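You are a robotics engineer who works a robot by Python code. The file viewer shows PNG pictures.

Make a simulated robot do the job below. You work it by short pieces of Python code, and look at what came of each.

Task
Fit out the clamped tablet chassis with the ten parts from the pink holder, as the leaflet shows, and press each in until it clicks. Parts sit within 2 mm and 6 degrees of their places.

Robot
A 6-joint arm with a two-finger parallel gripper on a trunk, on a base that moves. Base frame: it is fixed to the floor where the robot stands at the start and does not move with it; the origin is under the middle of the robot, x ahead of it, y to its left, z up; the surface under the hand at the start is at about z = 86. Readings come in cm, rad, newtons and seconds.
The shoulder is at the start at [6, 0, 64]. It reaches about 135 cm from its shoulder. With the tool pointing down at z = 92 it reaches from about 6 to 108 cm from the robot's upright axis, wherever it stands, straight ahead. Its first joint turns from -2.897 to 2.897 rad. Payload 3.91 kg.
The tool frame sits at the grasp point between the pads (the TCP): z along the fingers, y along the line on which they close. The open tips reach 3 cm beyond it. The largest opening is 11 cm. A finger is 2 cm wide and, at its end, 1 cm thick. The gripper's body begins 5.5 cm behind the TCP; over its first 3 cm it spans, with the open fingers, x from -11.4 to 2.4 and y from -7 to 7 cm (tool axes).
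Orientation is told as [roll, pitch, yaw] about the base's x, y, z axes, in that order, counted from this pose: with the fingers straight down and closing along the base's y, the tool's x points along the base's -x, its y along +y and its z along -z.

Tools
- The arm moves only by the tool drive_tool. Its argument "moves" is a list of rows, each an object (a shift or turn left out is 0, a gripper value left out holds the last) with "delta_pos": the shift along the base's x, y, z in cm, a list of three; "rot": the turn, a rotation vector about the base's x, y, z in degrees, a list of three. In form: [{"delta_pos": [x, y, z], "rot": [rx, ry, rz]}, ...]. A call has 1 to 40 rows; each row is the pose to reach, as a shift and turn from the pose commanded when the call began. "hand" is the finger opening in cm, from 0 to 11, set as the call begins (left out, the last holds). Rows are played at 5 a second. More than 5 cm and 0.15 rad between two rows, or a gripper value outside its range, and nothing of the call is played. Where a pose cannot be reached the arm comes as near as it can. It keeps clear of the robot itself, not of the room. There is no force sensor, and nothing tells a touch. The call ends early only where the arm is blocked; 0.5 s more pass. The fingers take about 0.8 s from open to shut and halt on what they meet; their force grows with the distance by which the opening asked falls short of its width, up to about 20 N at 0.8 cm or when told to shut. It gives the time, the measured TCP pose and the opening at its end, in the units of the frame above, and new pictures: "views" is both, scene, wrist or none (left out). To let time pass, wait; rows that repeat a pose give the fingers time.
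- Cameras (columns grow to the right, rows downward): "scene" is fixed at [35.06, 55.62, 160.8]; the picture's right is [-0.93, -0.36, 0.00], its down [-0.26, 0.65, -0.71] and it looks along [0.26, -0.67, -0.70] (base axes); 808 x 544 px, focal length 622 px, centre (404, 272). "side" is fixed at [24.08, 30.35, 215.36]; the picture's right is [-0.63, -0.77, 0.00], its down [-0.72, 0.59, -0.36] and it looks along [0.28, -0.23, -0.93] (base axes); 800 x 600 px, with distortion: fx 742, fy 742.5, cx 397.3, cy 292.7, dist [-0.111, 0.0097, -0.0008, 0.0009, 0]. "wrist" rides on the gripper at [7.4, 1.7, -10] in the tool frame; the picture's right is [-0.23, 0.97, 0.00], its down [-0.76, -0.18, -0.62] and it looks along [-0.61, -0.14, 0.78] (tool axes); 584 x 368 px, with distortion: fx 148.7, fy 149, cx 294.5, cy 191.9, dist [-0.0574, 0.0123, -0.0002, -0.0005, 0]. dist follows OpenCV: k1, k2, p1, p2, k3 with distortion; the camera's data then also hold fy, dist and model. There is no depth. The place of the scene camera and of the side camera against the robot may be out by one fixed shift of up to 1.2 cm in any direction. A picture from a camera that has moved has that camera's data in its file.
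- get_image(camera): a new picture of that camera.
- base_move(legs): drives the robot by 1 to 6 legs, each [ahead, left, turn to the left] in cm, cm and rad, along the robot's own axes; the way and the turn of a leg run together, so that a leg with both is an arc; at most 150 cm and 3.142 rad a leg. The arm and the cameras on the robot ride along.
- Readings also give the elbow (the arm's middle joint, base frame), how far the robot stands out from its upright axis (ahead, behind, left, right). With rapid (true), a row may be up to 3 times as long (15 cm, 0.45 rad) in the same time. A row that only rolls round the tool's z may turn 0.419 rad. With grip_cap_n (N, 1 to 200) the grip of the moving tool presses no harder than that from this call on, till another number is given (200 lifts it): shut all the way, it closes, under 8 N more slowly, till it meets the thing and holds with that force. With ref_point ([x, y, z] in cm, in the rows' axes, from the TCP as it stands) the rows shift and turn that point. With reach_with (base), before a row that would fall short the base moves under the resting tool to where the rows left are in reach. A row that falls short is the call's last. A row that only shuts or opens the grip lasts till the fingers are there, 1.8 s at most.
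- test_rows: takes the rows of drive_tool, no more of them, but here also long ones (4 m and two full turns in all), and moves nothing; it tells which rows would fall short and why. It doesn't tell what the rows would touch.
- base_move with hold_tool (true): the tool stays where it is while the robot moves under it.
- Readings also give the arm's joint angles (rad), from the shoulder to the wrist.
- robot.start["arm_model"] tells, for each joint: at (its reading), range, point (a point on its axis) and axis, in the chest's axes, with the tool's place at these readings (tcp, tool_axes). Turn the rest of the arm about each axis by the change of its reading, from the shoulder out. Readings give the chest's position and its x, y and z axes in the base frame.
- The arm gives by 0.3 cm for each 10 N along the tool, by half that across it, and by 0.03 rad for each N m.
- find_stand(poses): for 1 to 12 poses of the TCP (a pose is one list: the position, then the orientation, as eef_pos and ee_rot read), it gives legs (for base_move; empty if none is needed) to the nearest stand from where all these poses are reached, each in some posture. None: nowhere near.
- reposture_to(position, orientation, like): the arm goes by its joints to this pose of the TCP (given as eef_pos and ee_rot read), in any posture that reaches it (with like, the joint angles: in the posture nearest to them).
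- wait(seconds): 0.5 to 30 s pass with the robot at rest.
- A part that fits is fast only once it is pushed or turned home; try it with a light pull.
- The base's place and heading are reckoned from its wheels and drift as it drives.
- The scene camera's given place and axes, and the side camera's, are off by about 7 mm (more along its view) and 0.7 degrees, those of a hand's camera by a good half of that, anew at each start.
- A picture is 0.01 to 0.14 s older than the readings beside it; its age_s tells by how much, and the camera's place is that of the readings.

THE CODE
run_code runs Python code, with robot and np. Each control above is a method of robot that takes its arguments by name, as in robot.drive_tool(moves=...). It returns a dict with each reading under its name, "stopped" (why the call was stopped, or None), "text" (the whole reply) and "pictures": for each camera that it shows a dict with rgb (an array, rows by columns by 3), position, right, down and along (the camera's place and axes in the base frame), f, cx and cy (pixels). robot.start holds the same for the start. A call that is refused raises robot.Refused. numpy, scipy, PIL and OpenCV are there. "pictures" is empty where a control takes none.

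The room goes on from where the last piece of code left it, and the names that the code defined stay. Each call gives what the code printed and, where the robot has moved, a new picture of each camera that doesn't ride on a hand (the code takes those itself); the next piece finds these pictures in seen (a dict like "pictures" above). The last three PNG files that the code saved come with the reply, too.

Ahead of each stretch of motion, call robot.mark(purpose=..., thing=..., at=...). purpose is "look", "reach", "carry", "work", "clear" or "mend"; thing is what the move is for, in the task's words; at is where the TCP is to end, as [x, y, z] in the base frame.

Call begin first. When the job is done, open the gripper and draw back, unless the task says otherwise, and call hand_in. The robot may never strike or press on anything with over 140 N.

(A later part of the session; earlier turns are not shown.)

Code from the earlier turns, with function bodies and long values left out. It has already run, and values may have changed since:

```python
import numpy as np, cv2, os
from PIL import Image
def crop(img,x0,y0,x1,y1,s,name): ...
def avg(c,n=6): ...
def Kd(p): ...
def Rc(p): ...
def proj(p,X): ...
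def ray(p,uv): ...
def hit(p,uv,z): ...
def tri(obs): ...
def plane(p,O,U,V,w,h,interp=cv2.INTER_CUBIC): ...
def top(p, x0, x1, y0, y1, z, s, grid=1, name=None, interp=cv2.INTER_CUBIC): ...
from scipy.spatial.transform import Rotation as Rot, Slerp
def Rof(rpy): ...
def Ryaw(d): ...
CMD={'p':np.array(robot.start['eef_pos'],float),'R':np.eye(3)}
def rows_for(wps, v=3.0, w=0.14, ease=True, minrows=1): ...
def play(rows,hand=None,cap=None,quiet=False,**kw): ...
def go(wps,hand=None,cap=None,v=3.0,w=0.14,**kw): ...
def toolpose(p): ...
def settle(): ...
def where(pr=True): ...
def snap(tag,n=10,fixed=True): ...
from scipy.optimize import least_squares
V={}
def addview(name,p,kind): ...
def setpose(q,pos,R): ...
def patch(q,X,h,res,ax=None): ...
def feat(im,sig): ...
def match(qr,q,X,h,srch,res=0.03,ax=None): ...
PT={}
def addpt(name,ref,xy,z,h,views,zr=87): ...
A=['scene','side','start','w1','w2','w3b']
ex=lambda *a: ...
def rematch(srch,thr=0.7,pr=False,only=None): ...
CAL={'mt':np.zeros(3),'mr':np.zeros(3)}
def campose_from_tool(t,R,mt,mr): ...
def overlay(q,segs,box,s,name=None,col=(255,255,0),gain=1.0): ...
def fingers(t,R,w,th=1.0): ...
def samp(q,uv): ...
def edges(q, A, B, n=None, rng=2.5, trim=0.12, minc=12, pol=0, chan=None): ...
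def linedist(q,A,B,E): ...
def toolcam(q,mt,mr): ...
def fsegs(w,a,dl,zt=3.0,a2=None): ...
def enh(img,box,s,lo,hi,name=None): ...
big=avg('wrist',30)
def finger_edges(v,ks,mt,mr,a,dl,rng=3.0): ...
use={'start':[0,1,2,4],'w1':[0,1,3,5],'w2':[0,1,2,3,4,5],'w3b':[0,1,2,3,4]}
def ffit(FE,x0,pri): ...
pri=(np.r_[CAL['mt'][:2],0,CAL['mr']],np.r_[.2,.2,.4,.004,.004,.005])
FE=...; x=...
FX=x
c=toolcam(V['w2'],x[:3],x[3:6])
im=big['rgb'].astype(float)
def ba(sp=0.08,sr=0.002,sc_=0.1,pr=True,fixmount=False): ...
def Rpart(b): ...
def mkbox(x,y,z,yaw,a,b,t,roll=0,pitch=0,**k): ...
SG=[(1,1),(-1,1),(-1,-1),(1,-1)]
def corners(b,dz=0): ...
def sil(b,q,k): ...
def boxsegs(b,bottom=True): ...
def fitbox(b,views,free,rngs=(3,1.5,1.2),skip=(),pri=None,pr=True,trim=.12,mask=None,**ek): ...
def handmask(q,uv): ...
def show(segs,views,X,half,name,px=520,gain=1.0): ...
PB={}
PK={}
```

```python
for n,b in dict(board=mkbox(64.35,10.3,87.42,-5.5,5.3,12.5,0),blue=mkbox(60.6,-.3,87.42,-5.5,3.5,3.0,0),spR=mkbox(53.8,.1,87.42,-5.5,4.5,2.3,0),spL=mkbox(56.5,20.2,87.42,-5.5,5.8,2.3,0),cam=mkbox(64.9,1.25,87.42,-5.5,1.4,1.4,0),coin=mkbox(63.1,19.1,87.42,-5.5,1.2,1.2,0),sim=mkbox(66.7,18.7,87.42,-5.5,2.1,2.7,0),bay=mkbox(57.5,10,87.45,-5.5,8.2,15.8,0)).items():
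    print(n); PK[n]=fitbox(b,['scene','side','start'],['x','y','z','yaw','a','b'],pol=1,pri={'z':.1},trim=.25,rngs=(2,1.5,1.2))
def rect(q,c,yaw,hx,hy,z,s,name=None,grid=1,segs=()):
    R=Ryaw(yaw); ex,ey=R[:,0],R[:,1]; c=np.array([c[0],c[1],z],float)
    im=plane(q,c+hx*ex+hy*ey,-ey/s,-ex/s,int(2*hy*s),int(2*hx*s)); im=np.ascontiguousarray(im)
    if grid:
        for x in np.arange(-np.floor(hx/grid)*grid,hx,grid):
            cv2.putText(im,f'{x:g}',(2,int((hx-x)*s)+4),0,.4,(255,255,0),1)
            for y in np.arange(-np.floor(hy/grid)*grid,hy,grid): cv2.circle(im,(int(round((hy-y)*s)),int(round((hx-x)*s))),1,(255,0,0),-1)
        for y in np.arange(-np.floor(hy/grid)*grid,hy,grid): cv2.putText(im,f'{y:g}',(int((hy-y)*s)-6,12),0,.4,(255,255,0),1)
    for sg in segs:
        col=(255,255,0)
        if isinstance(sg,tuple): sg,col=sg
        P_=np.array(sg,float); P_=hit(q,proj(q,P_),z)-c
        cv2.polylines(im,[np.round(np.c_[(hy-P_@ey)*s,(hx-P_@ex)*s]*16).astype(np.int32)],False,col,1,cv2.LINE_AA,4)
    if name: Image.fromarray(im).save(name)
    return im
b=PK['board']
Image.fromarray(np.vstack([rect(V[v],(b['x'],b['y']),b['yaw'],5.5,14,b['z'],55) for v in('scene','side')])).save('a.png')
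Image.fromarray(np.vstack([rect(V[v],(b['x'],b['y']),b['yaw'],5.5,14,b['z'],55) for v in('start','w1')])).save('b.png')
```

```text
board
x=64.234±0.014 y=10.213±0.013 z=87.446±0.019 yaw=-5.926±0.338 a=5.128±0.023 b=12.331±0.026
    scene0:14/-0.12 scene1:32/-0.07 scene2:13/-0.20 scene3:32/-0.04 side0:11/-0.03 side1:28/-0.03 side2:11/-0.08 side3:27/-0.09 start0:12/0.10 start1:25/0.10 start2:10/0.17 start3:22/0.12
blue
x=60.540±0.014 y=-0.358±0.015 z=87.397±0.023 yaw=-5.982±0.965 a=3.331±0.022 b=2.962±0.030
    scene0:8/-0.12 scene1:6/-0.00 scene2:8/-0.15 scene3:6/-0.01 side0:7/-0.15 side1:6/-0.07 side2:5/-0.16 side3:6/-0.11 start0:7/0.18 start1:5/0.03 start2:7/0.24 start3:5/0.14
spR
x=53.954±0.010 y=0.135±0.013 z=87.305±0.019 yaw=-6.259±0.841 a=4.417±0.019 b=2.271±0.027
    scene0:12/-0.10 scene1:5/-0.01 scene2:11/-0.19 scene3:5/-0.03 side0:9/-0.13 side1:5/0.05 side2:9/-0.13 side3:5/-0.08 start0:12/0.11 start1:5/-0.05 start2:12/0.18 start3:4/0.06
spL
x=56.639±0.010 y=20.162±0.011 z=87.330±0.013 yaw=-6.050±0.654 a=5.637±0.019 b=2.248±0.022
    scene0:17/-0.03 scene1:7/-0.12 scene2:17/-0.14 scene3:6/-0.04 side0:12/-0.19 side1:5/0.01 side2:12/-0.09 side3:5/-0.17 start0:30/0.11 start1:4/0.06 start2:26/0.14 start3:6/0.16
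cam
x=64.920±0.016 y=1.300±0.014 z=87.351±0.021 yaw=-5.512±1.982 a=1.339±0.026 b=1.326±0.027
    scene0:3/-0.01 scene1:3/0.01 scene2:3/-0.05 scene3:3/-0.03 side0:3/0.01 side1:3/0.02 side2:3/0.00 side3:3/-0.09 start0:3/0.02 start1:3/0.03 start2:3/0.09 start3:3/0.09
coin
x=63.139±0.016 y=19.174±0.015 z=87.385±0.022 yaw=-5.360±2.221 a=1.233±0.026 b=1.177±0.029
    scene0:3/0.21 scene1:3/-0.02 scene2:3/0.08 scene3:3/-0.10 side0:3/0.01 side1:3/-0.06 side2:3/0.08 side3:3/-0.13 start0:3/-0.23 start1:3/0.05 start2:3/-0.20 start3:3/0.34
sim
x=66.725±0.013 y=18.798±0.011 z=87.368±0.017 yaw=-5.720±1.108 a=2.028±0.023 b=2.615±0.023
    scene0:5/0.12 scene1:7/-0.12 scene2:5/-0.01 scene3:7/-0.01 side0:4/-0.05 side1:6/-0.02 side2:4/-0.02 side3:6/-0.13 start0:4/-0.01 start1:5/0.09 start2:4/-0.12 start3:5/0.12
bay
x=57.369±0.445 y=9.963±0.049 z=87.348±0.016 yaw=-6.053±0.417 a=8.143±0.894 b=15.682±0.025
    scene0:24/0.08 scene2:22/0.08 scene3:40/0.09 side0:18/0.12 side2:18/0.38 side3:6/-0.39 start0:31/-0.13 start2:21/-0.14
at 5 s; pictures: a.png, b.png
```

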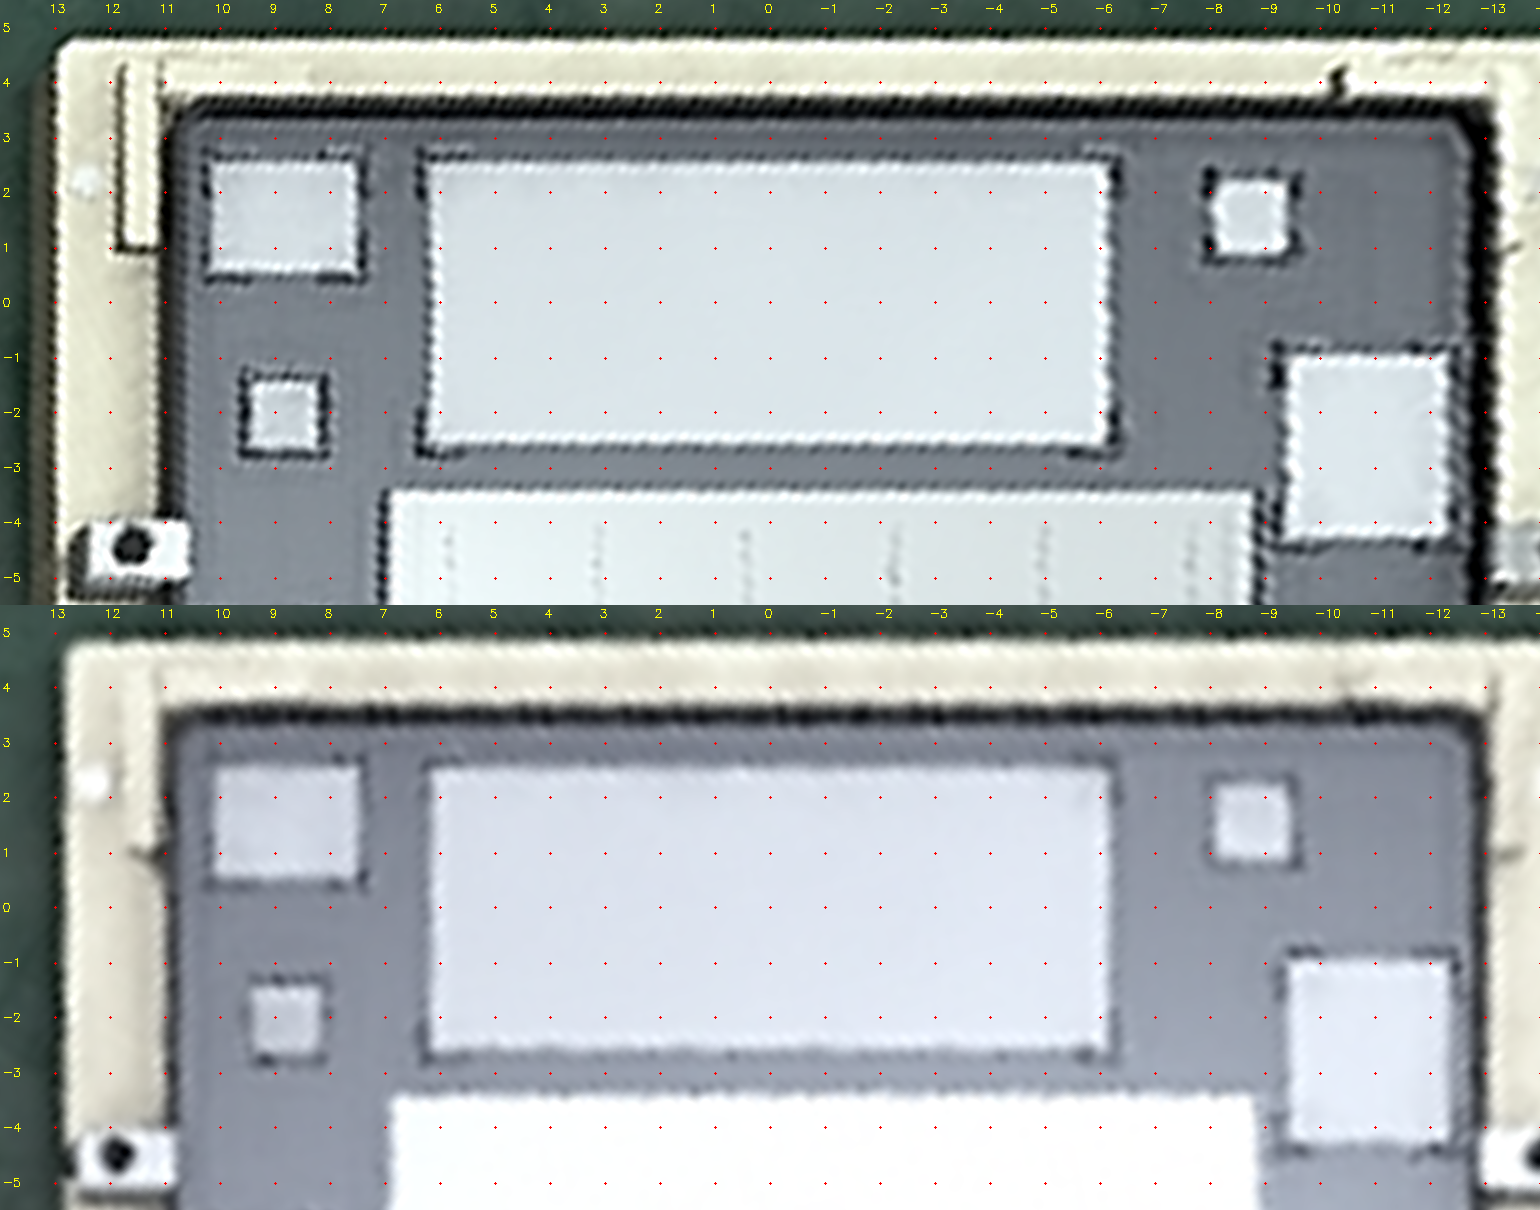

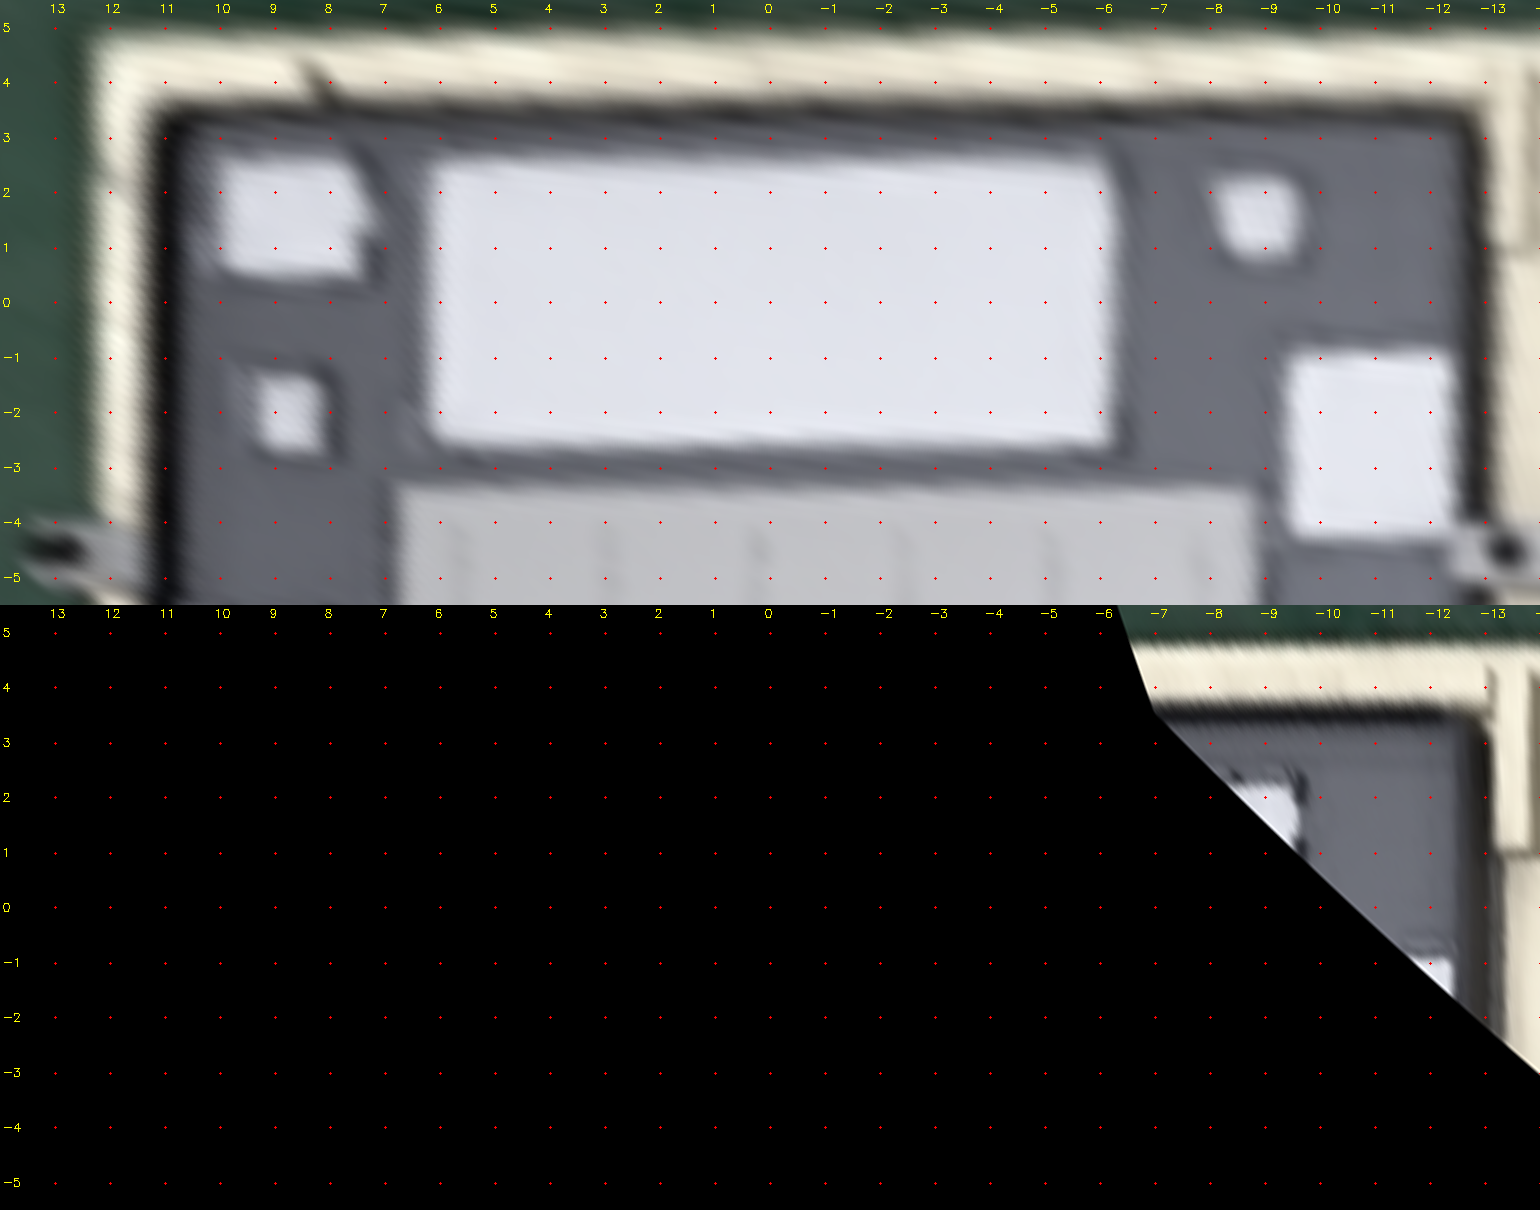

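```python
def look(tag,n=8,contact=False):
    o=snap(tag,n); q=addview(tag,o,'wrist'); q['contact']=contact
    q['d']=np.zeros(6)
    if not contact: q['d'][:3]=(o['cmd'][0]-o['tcp'])*0.35
    q['T']=(q['tcp']+q['d'][:3],q['R']); setpose(q,*campose_from_tool(*q['T'],CAL['mt'],CAL['mr']))
    for c in('scene','side'):
        s=dict(V[c]); s['rgb']=o[c]['rgb']; s['tag']=tag+'_'+c; s.pop('f32',None); V[tag+'_'+c]=s
    return q
def box2tool(b,T):
    t,R=T; p=R.T@(np.array([b['x'],b['y'],b['z']])-t); e=Rot.from_matrix(R.T@Rpart(b)).as_euler('xyz',degrees=True)
    c=dict(b); c.update(x=p[0],y=p[1],z=p[2],roll=e[0],pitch=e[1],yaw=e[2]); return c
def box2world(b,T):
    t,R=T; p=R@np.array([b['x'],b['y'],b['z']])+t; e=Rot.from_matrix(R@Rpart(b)).as_euler('xyz',degrees=True)
    c=dict(b); c.update(x=p[0],y=p[1],z=p[2],roll=e[0],pitch=e[1],yaw=e[2]); return c
def pb(b,n=''): print(n,' '.join(f'{k}={b[k]:.3f}' for k in('x','y','z','yaw','roll','pitch','a','b','t')))
r=go([([62.35,-18.69,92.0],Ryaw(-95.5)),([62.35,-18.69,90.8],Ryaw(-95.5)),([62.35,-18.69,90.2],Ryaw(-95.5))],hand=6.4)
q=look('b1')
b=fitbox(PB['board'],['b1'],['x','y','z','yaw','roll','pitch'],chan=(1,-1,0),pri={'roll':.3,'pitch':.3})
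pb(box2tool(b,q['T']),'in hand frame')
show(boxsegs(b)+fingers(*q['T'],6.4+.18),['b1','b1_scene'],[62.3,-18.7,87.3],7.5,'a.png',px=840)
```

```text
t 6.1 pos [62.29, -18.58, 90.44] err [-0.06  0.11  0.24] rerr [0.003 0.003 0.003] w 6.4 stop None
settled [ 62.25  -18.638  90.387] err [-0.1    0.052  0.187] rerr [-0.0001  0.0015  0.0012]
x=62.266±0.009 y=-18.700±0.007 z=87.331±0.027 yaw=-5.512±0.147 roll=-0.194±0.219 pitch=0.793±0.287
    b10:40/-0.00 b11:40/0.00 b12:27/-0.01 b13:40/0.02
in hand frame x=0.045 y=-0.010 z=-2.991 yaw=89.921 roll=-0.181 pitch=0.706 a=5.205 b=12.418 t=0.053
at 6 s; pictures: scene, side, a.png
```

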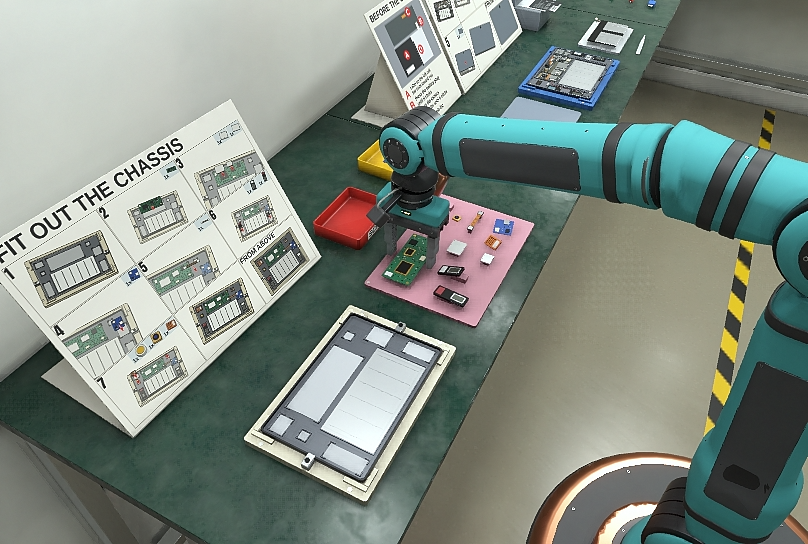

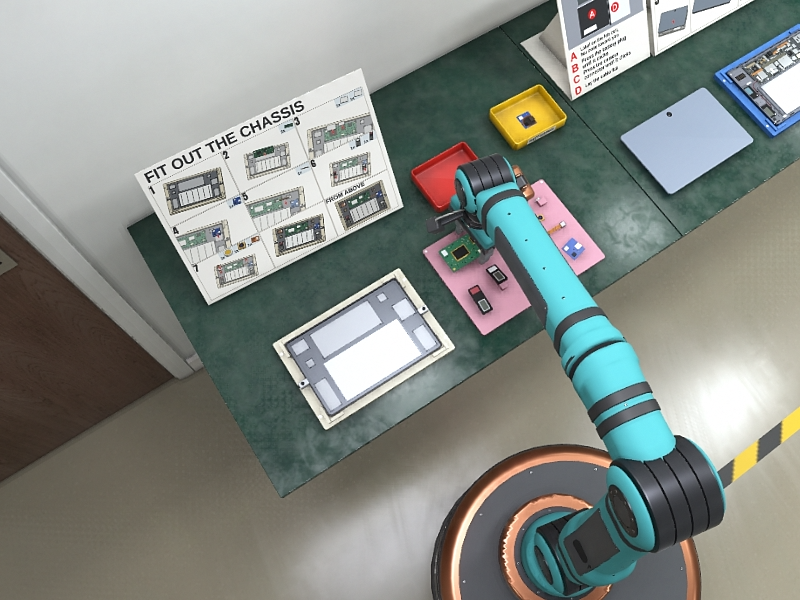

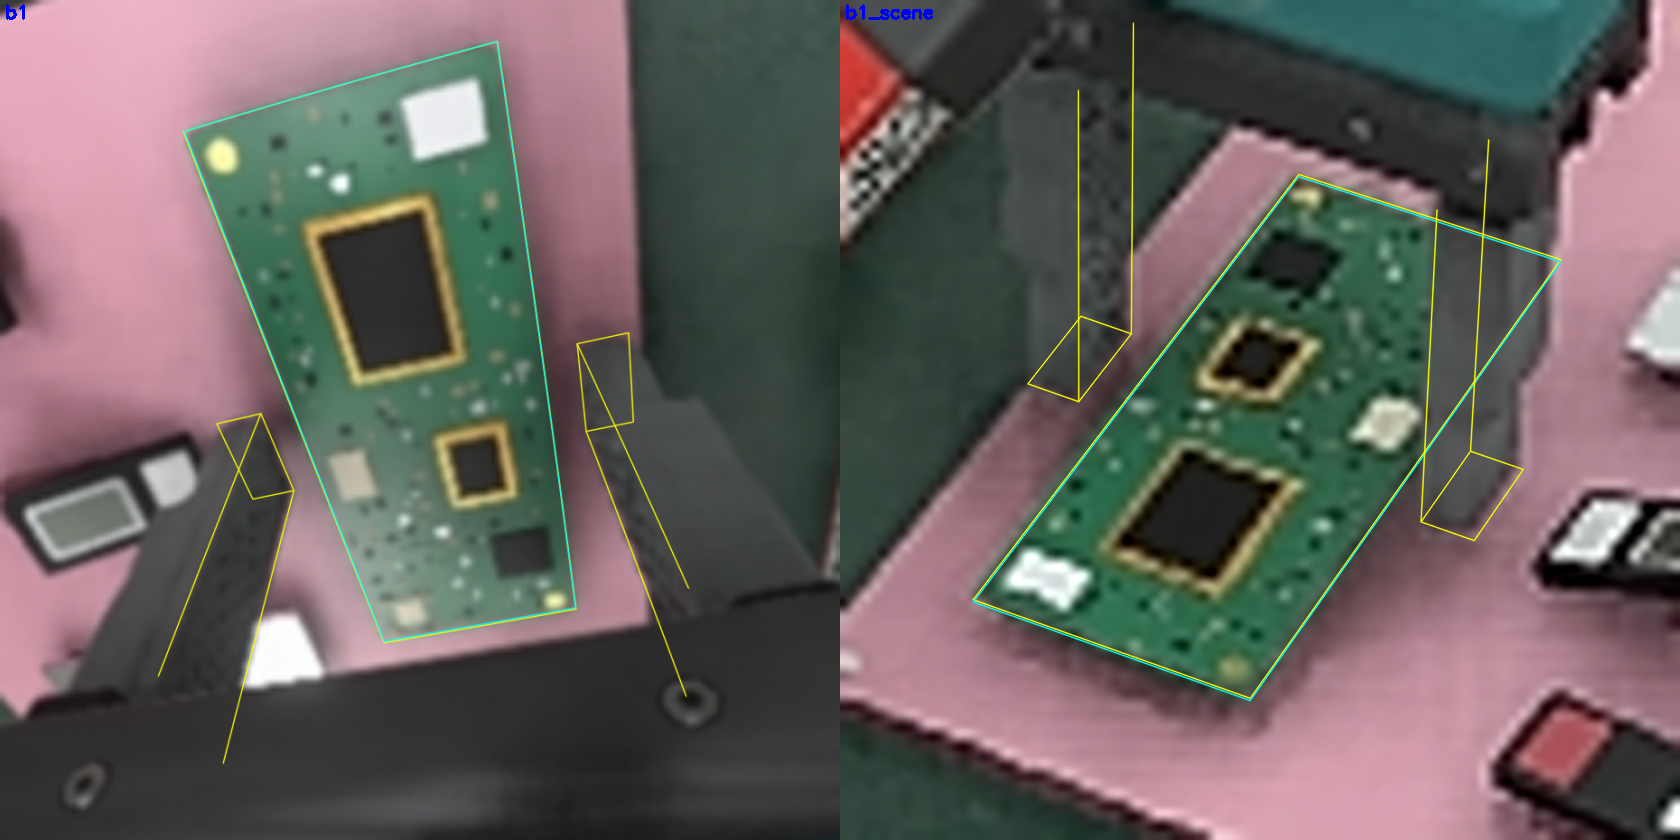

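```python
T=(q['T'][0]+np.array([PB['board'][k]-b[k] for k in 'xyz']),q['T'][1]); print(T[0])
s=V['b1_scene']
a=overlay(s,fingers(*T,6.4+.18),(380,235,410,265),28,gain=1.7); a2=enh(s['rgb'],(380,235,410,265),28,30,130)
c=overlay(s,fingers(*T,6.4+.18),(415,248,445,278),28,gain=1.7); c2=enh(s['rgb'],(415,248,445,278),28,30,160)
Image.fromarray(np.hstack([a,a2])).save('a.png');Image.fromarray(np.hstack([c,c2])).save('b.png')
FE2=finger_edges('b1',[0,1,2,3,4,5],CAL['mt'],CAL['mr'],CAL['fa'],CAL['fd'],1.5)
for v,k,E in FE2: print(k,len(E),E[:,6].mean().round(2))
```

```text
[ 62.34910945 -18.65005431  90.32792167]
1 26 0.06
3 7 0.1
4 25 -0.07
5 3 -0.0
at 6 s; pictures: a.png, b.png
```

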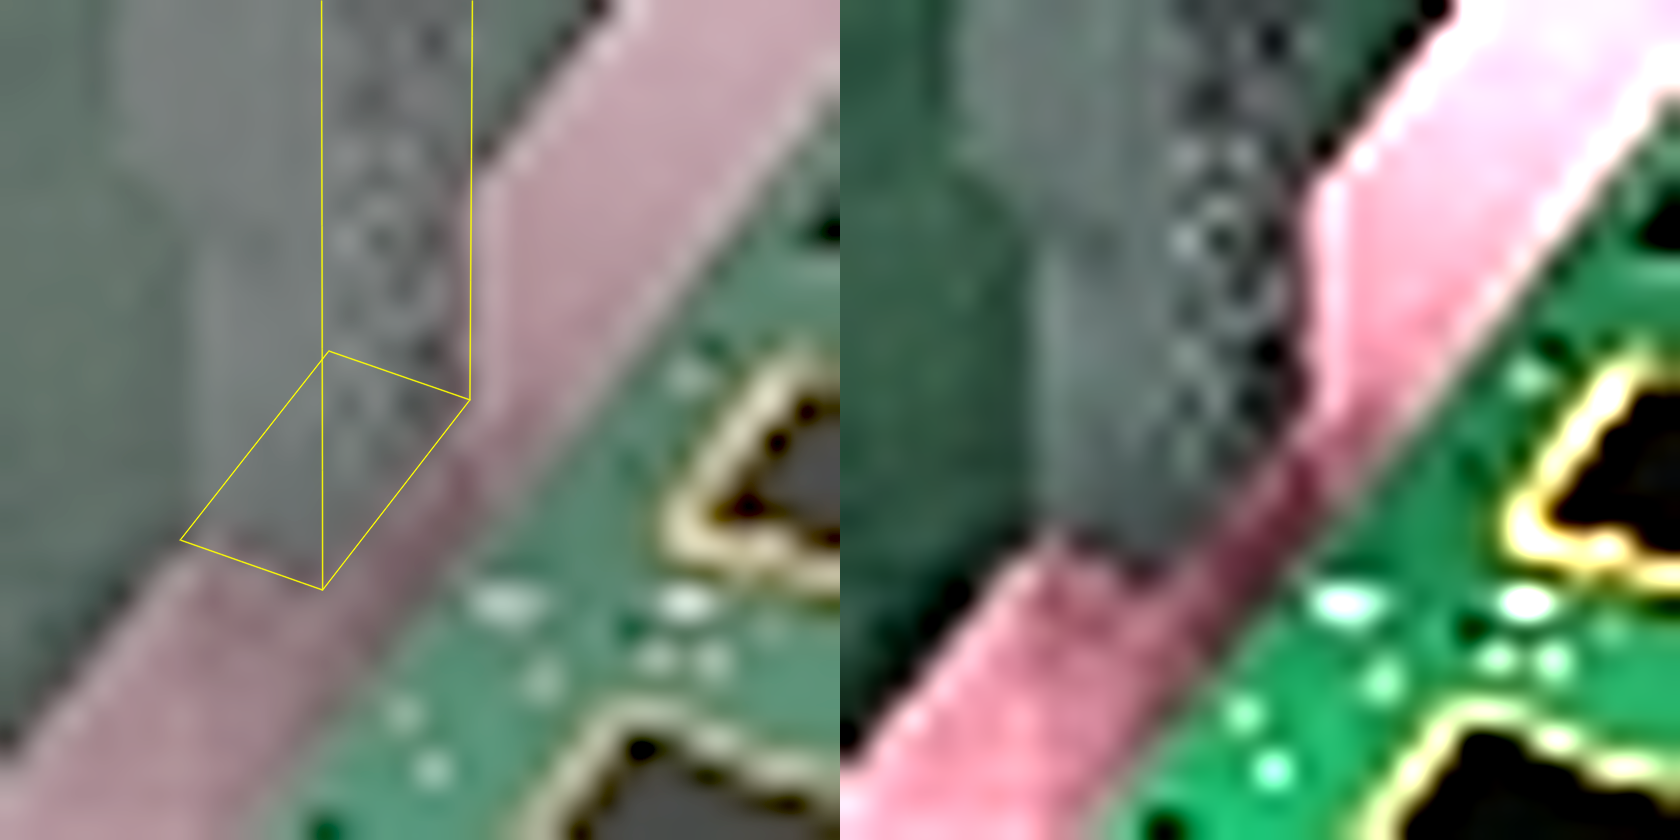

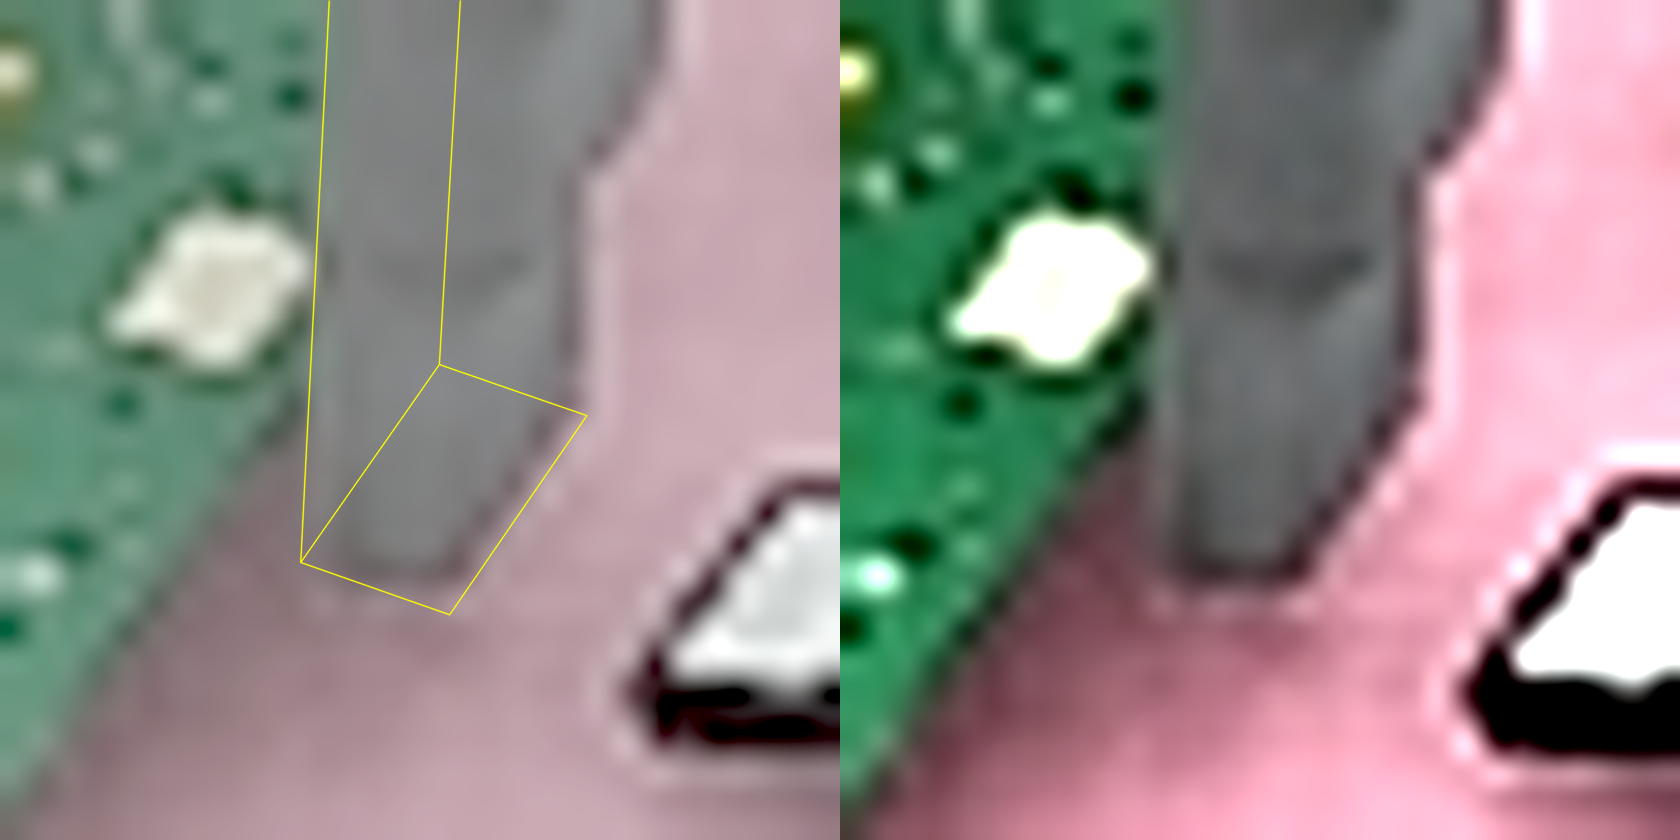

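```python
r=go([([62.35,-18.70,89.92],Ryaw(-95.5))])
where()
r=play([(CMD['p'],CMD['R'])],hand=0,cap=8)
q=look('b2')
b=fitbox(PB['board'],['b2'],['x','y','z','yaw','roll','pitch'],chan=(1,-1,0),pri={'roll':1,'pitch':1})
pb(box2tool(b,q['T']),'in hand frame')
show(boxsegs(b)+fingers(*q['T'],q['w']+.18),['b2','b2_scene'],[62.3,-18.7,87.3],7.5,'a.png',px=840)
```

```text
t 6.8 pos [62.26, -18.54, 90.12] err [-0.09  0.16  0.2 ] rerr [0.003 0.003 0.003] w 6.4 stop None
settled [ 62.273 -18.654  90.164] err [-0.077  0.046  0.244] rerr [0.0005 0.0018 0.0019]
t 7.7 pos [62.26, -18.51, 90.17] err [-0.09  0.19  0.25] rerr [0.003 0.005 0.003] w 5.17 stop None
settled [ 62.263 -18.632  90.21 ] err [-0.087  0.068  0.29 ] rerr [0.0017 0.0038 0.002 ]
x=62.293±0.010 y=-18.712±0.008 z=87.340±0.031 yaw=-5.556±0.132 roll=-0.288±0.288 pitch=0.610±0.706
    b20:40/0.00 b21:30/0.03 b22:27/-0.01 b23:26/0.00
in hand frame x=0.060 y=0.016 z=-2.768 yaw=89.827 roll=-0.361 pitch=0.384 a=5.205 b=12.418 t=0.053
at 8 s; pictures: scene, side, a.png
```

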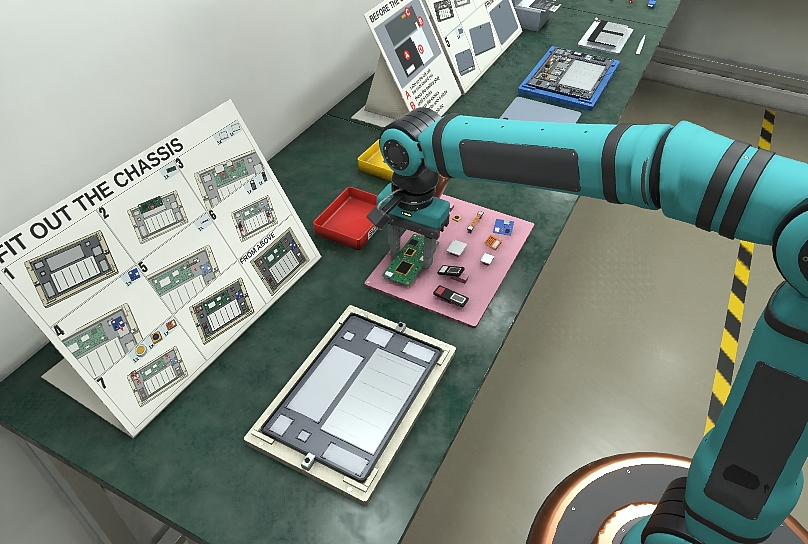

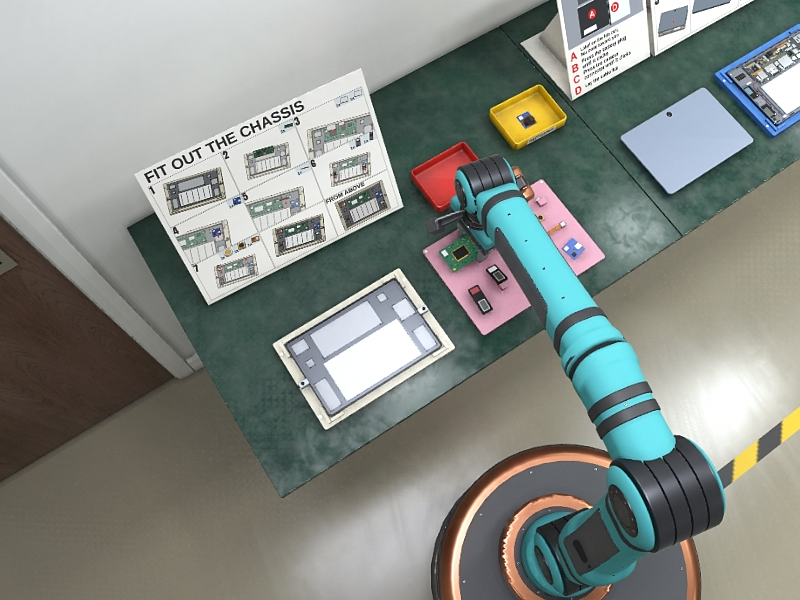

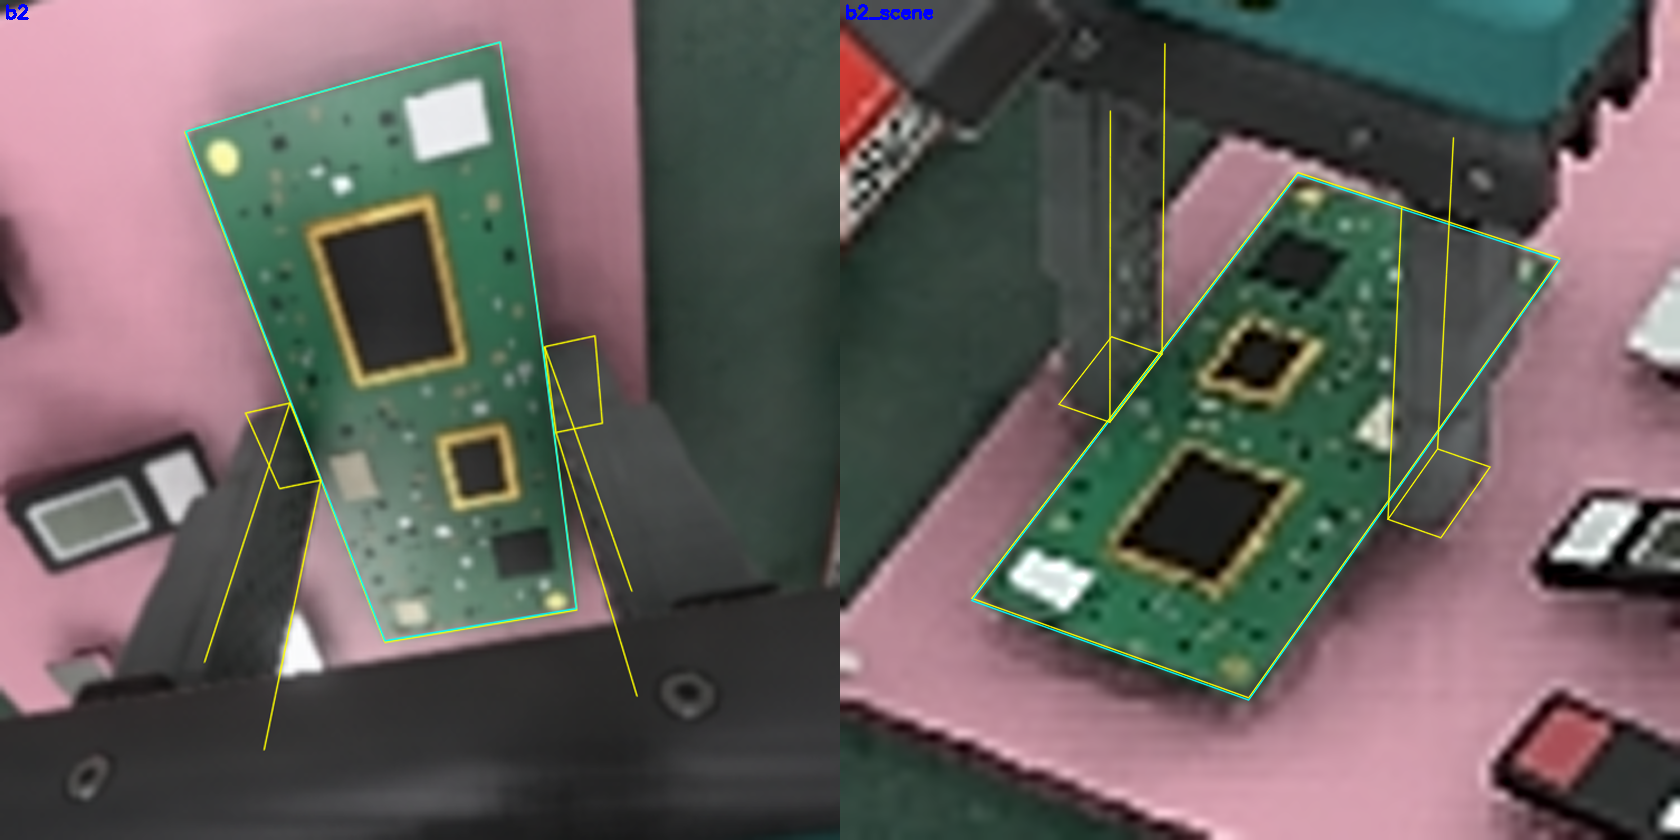

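```python
HB=box2tool(b,q['T'])
def arc(p1,R1,ztop,v=3.2,w=0.14,up=1.2,down=1.0):
    # smooth lift-travel-lower path from the commanded pose
    p0,Ra=CMD['p'].copy(),CMD['R']; p1=np.array(p1,float)
    rv=Rot.from_matrix(R1@Ra.T).as_rotvec()
    s=np.linspace(0,1,400); sm=lambda u:(lambda c:c*c*(3-2*c))(np.clip(u,0,1))
    h=sm((s-.12)/.76)
    z=p0[2]+(ztop-p0[2])*sm(s/.36)+(p1[2]-ztop)*sm((s-.64)/.36)
    P_=np.c_[p0[0]+h*(p1[0]-p0[0]),p0[1]+h*(p1[1]-p0[1]),z]
    d=np.maximum(np.linalg.norm(np.diff(P_,axis=0),axis=1)/v,np.abs(np.diff(h))*np.linalg.norm(rv)/w)
    d=np.maximum(d,np.abs(np.diff(z))/1.6); d=d+3.0/400
    c=np.r_[0,np.cumsum(d)]; n=int(np.ceil(c[-1])); rows=[]
    for k in range(1,n+1):
        u=np.interp(k/n*c[-1],c,s); hh=np.interp(u,s,h)
        rows.append((np.array([np.interp(u,s,P_[:,i]) for i in range(3)]),Rot.from_rotvec(rv*hh).as_matrix()@Ra))
    return rows
robot.mark(purpose='carry',thing='main board',at=[64.23,10.26,90.5])
rows=arc([64.25,10.27,91.8],Ryaw(-95.85),94.0); print(len(rows))
play(rows)
q=look('b3')
b=fitbox(box2world(HB,q['T']),['b3'],['x','y','z','yaw','roll','pitch'],chan=(1,-1,0),pri={'roll':1,'pitch':1})
pb(box2tool(b,q['T']),'in hand frame')
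overlay(q,boxsegs(b)+sum([[(s,(255,0,0)) for s in boxsegs(k)] for k in PK.values()],[]),(100,0,480,250),4,'a.png');
show([],['b3_scene'],[64.3,10,87.3],10,'b.png',px=1000)
```

```text
14
t 11.7 pos [64.11, 10.49, 91.87] err [-0.14  0.22  0.07] rerr [-0.003  0.004  0.001] w 5.15 stop None
settled [64.136 10.088 91.888] err [-0.114 -0.182  0.088] rerr [-0.0028  0.0061 -0.0021]
x=64.178±0.023 y=10.081±0.014 z=89.155±0.065 yaw=-6.221±0.370 roll=-0.367±0.913 pitch=0.686±0.998
    b30:4/-0.01 b31:11/0.03 b33:12/-0.01
in hand frame x=0.061 y=0.025 z=-2.703 yaw=89.750 roll=-0.171 pitch=0.354 a=5.205 b=12.418 t=0.053
at 12 s; pictures: scene, side, a.png, b.png
```

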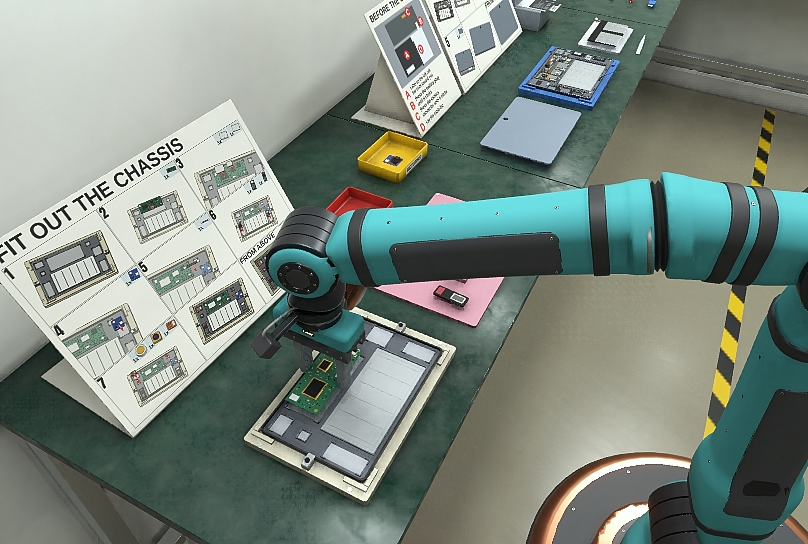

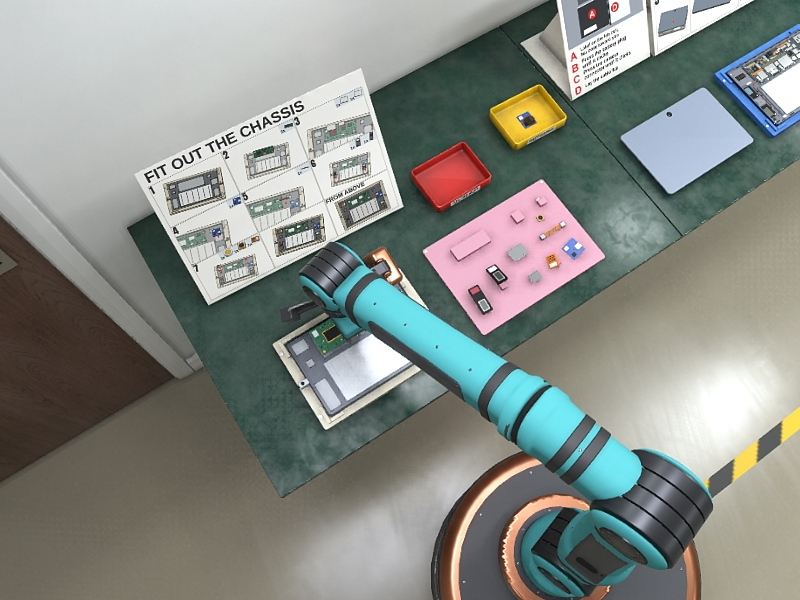

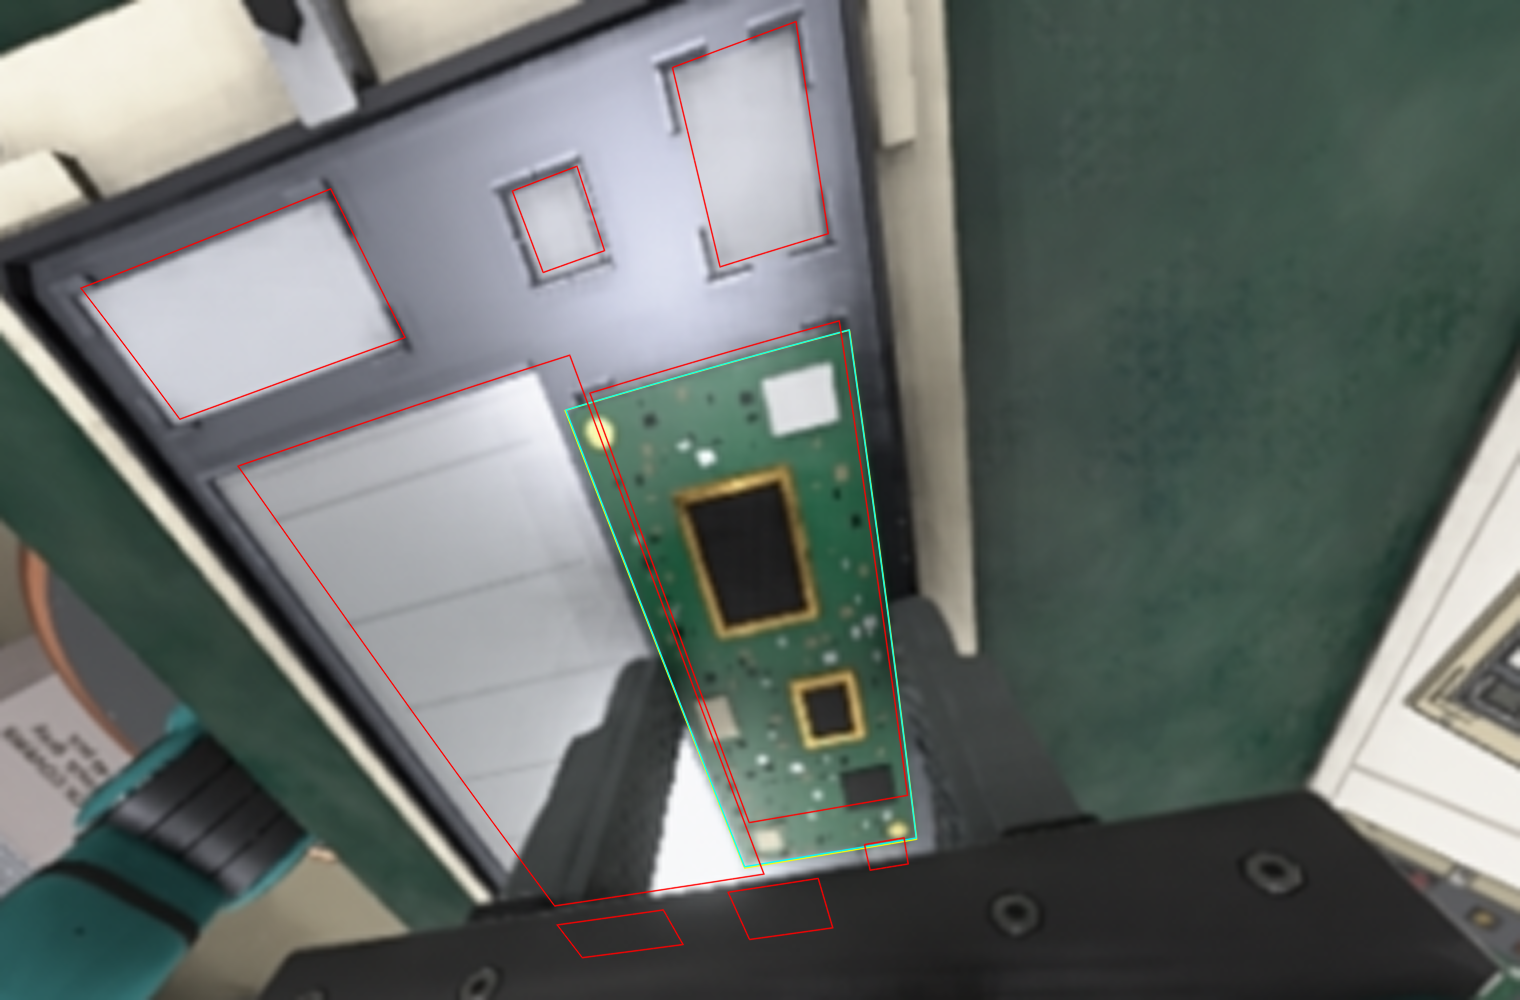

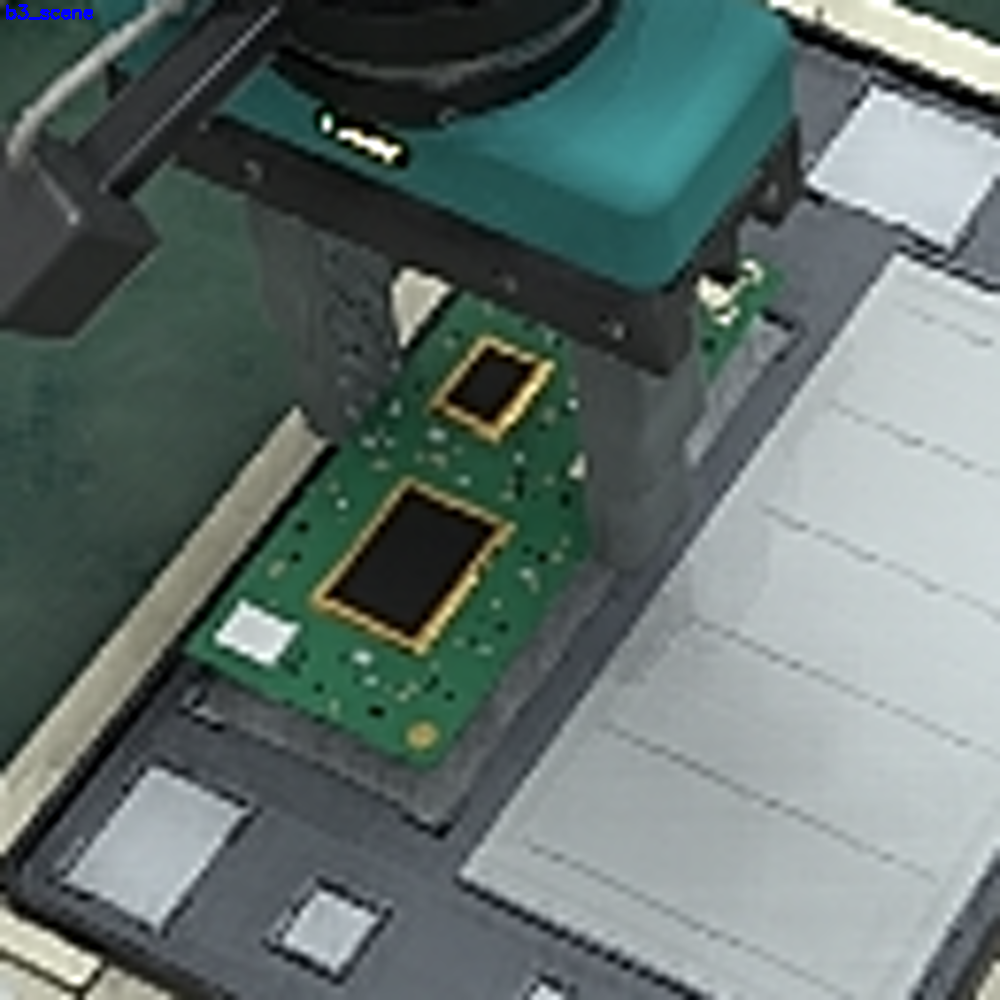

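```python
PK['bay']=fitbox(mkbox(56.72,10.03,87.4,-6,8.2,15.7,0),['scene','side','start'],['x','y','z','yaw','a','b'],pol=1,pri={'z':.1},trim=.1,rngs=(2,1.5,1.2))
def setT(q,d):
    q['d']=np.array(d); q['T']=(q['tcp']+d[:3],Rot.from_rotvec(d[3:]).as_matrix()@q['R']); setpose(q,*campose_from_tool(*q['T'],CAL['mt'],CAL['mr']))
def inpoly(q,b,uv,m=2):
    H=cv2.convexHull(proj(q,np.r_[corners(b),corners(b,-b['t'])]).astype(np.float32))
    return np.array([cv2.pointPolygonTest(H,(float(u),float(v)),True)>-m for u,v in uv],bool)
def register(v,items,occ=(),rngs=(3,1.5,1.2),pr=True,sp=.12,sr=.003):
    # items: list of (name,box,edge kwargs)
    q=V[v]
    for rg in rngs:
        D=[]
        for n,b,ek in items:
            for k in range(4):
                A_,B_=sil(b,q,k)
                if min((np.array([A_,B_])-q['position'])@q['along'])<3: continue
                ek2=dict(trim=.2); ek2.update(ek); E=edges(q,A_,B_,rng=rg,**ek2)
                if len(E): E=E[~handmask(q,E[:,1:3])]
                for o_ in occ:
                    if len(E): E=E[~inpoly(q,o_,E[:,1:3])]
                if len(E)>=3: D.append((n,k,A_,B_,E))
        def f(d,rob=True):
            setT(q,d); r=[d[:3]/sp,d[3:]/sr]
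            for n,k,A_,B_,E in D:
                e=linedist(q,A_,B_,E)/.3; e=np.sign(e)*np.sqrt(2*(np.sqrt(1+e*e)-1)); r.append(e/max(1,len(E)/3)**.5)
            return np.concatenate(r)
        s=least_squares(f,q['d']); setT(q,s.x)
    if pr:
        print(v,'T',q['T'][0].round(3),'d',s.x[:3].round(3),s.x[3:].round(4),'vs cmd',(q['T'][0]-q['cmd'][0]).round(3),Rot.from_matrix(q['T'][1]@q['cmd'][1].T).as_rotvec().round(4),'sd',np.sqrt(np.diag(np.linalg.inv(s.jac.T@s.jac)))[:3].round(3))
        print('   ',' '.join(f'{n}{k}:{len(E)}/{np.median(linedist(q,A_,B_,E)):.2f}' for n,k,A_,B_,E in D))
    return q
PAD=dict(pol=1,minc=10)
register('b3',[(n,PK[n],PAD) for n in('sim','coin','spL','bay')],occ=[box2world(HB,q['T'])])
b=box2world(HB,q['T']); pb(b,'board now'); pb(PK['board'],'pocket')
im=rect(q,(62,18),-6,8,4,87.38,110,segs=sum([[(s,(255,0,0)) for s in boxsegs(k)] for k in PK.values()],[]),grid=0)
im2=rect(q,(62,18),-6,8,4,87.38,110,grid=0)
Image.fromarray(np.hstack([im,im2])).save('a.png')
crop(q['rgb'],210,0,330,110,13,'b.png')
```

```text
x=56.764±0.011 y=10.029±0.013 z=87.339±0.015 yaw=-5.944±0.152 a=8.088±0.021 b=15.682±0.026
    scene0:39/0.06 scene1:40/0.10 scene2:35/0.12 scene3:40/-0.09 side0:29/0.10 side1:40/0.42 side2:28/0.33 side3:40/0.01 start0:40/-0.08 start1:40/-0.14 start2:34/-0.17 start3:40/0.05
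b3 T [64.253 10.224 91.734] d [ 0.117  0.136 -0.154] [ 0.0017 -0.0012 -0.0015] vs cmd [ 0.003 -0.046 -0.066] [-0.0011  0.0049 -0.0036] sd [0.016 0.012 0.031]
    sim0:16/0.00 sim1:6/-0.06 sim2:8/0.01 sim3:26/-0.05 coin0:8/0.88 coin1:10/-0.29 coin2:8/0.23 coin3:11/-0.18 spL0:33/-0.23 spL1:20/-0.03 spL2:29/-0.33 spL3:20/-0.11 bay0:40/-0.16 bay1:39/0.12
board now x=64.249 y=10.160 z=88.966 yaw=-6.230 roll=-0.452 pitch=0.658 a=5.205 b=12.418 t=0.053
pocket x=64.234 y=10.213 z=87.446 yaw=-5.926 roll=0.000 pitch=0.000 a=5.128 b=12.331 t=0.000
at 12 s; pictures: a.png, b.png
```

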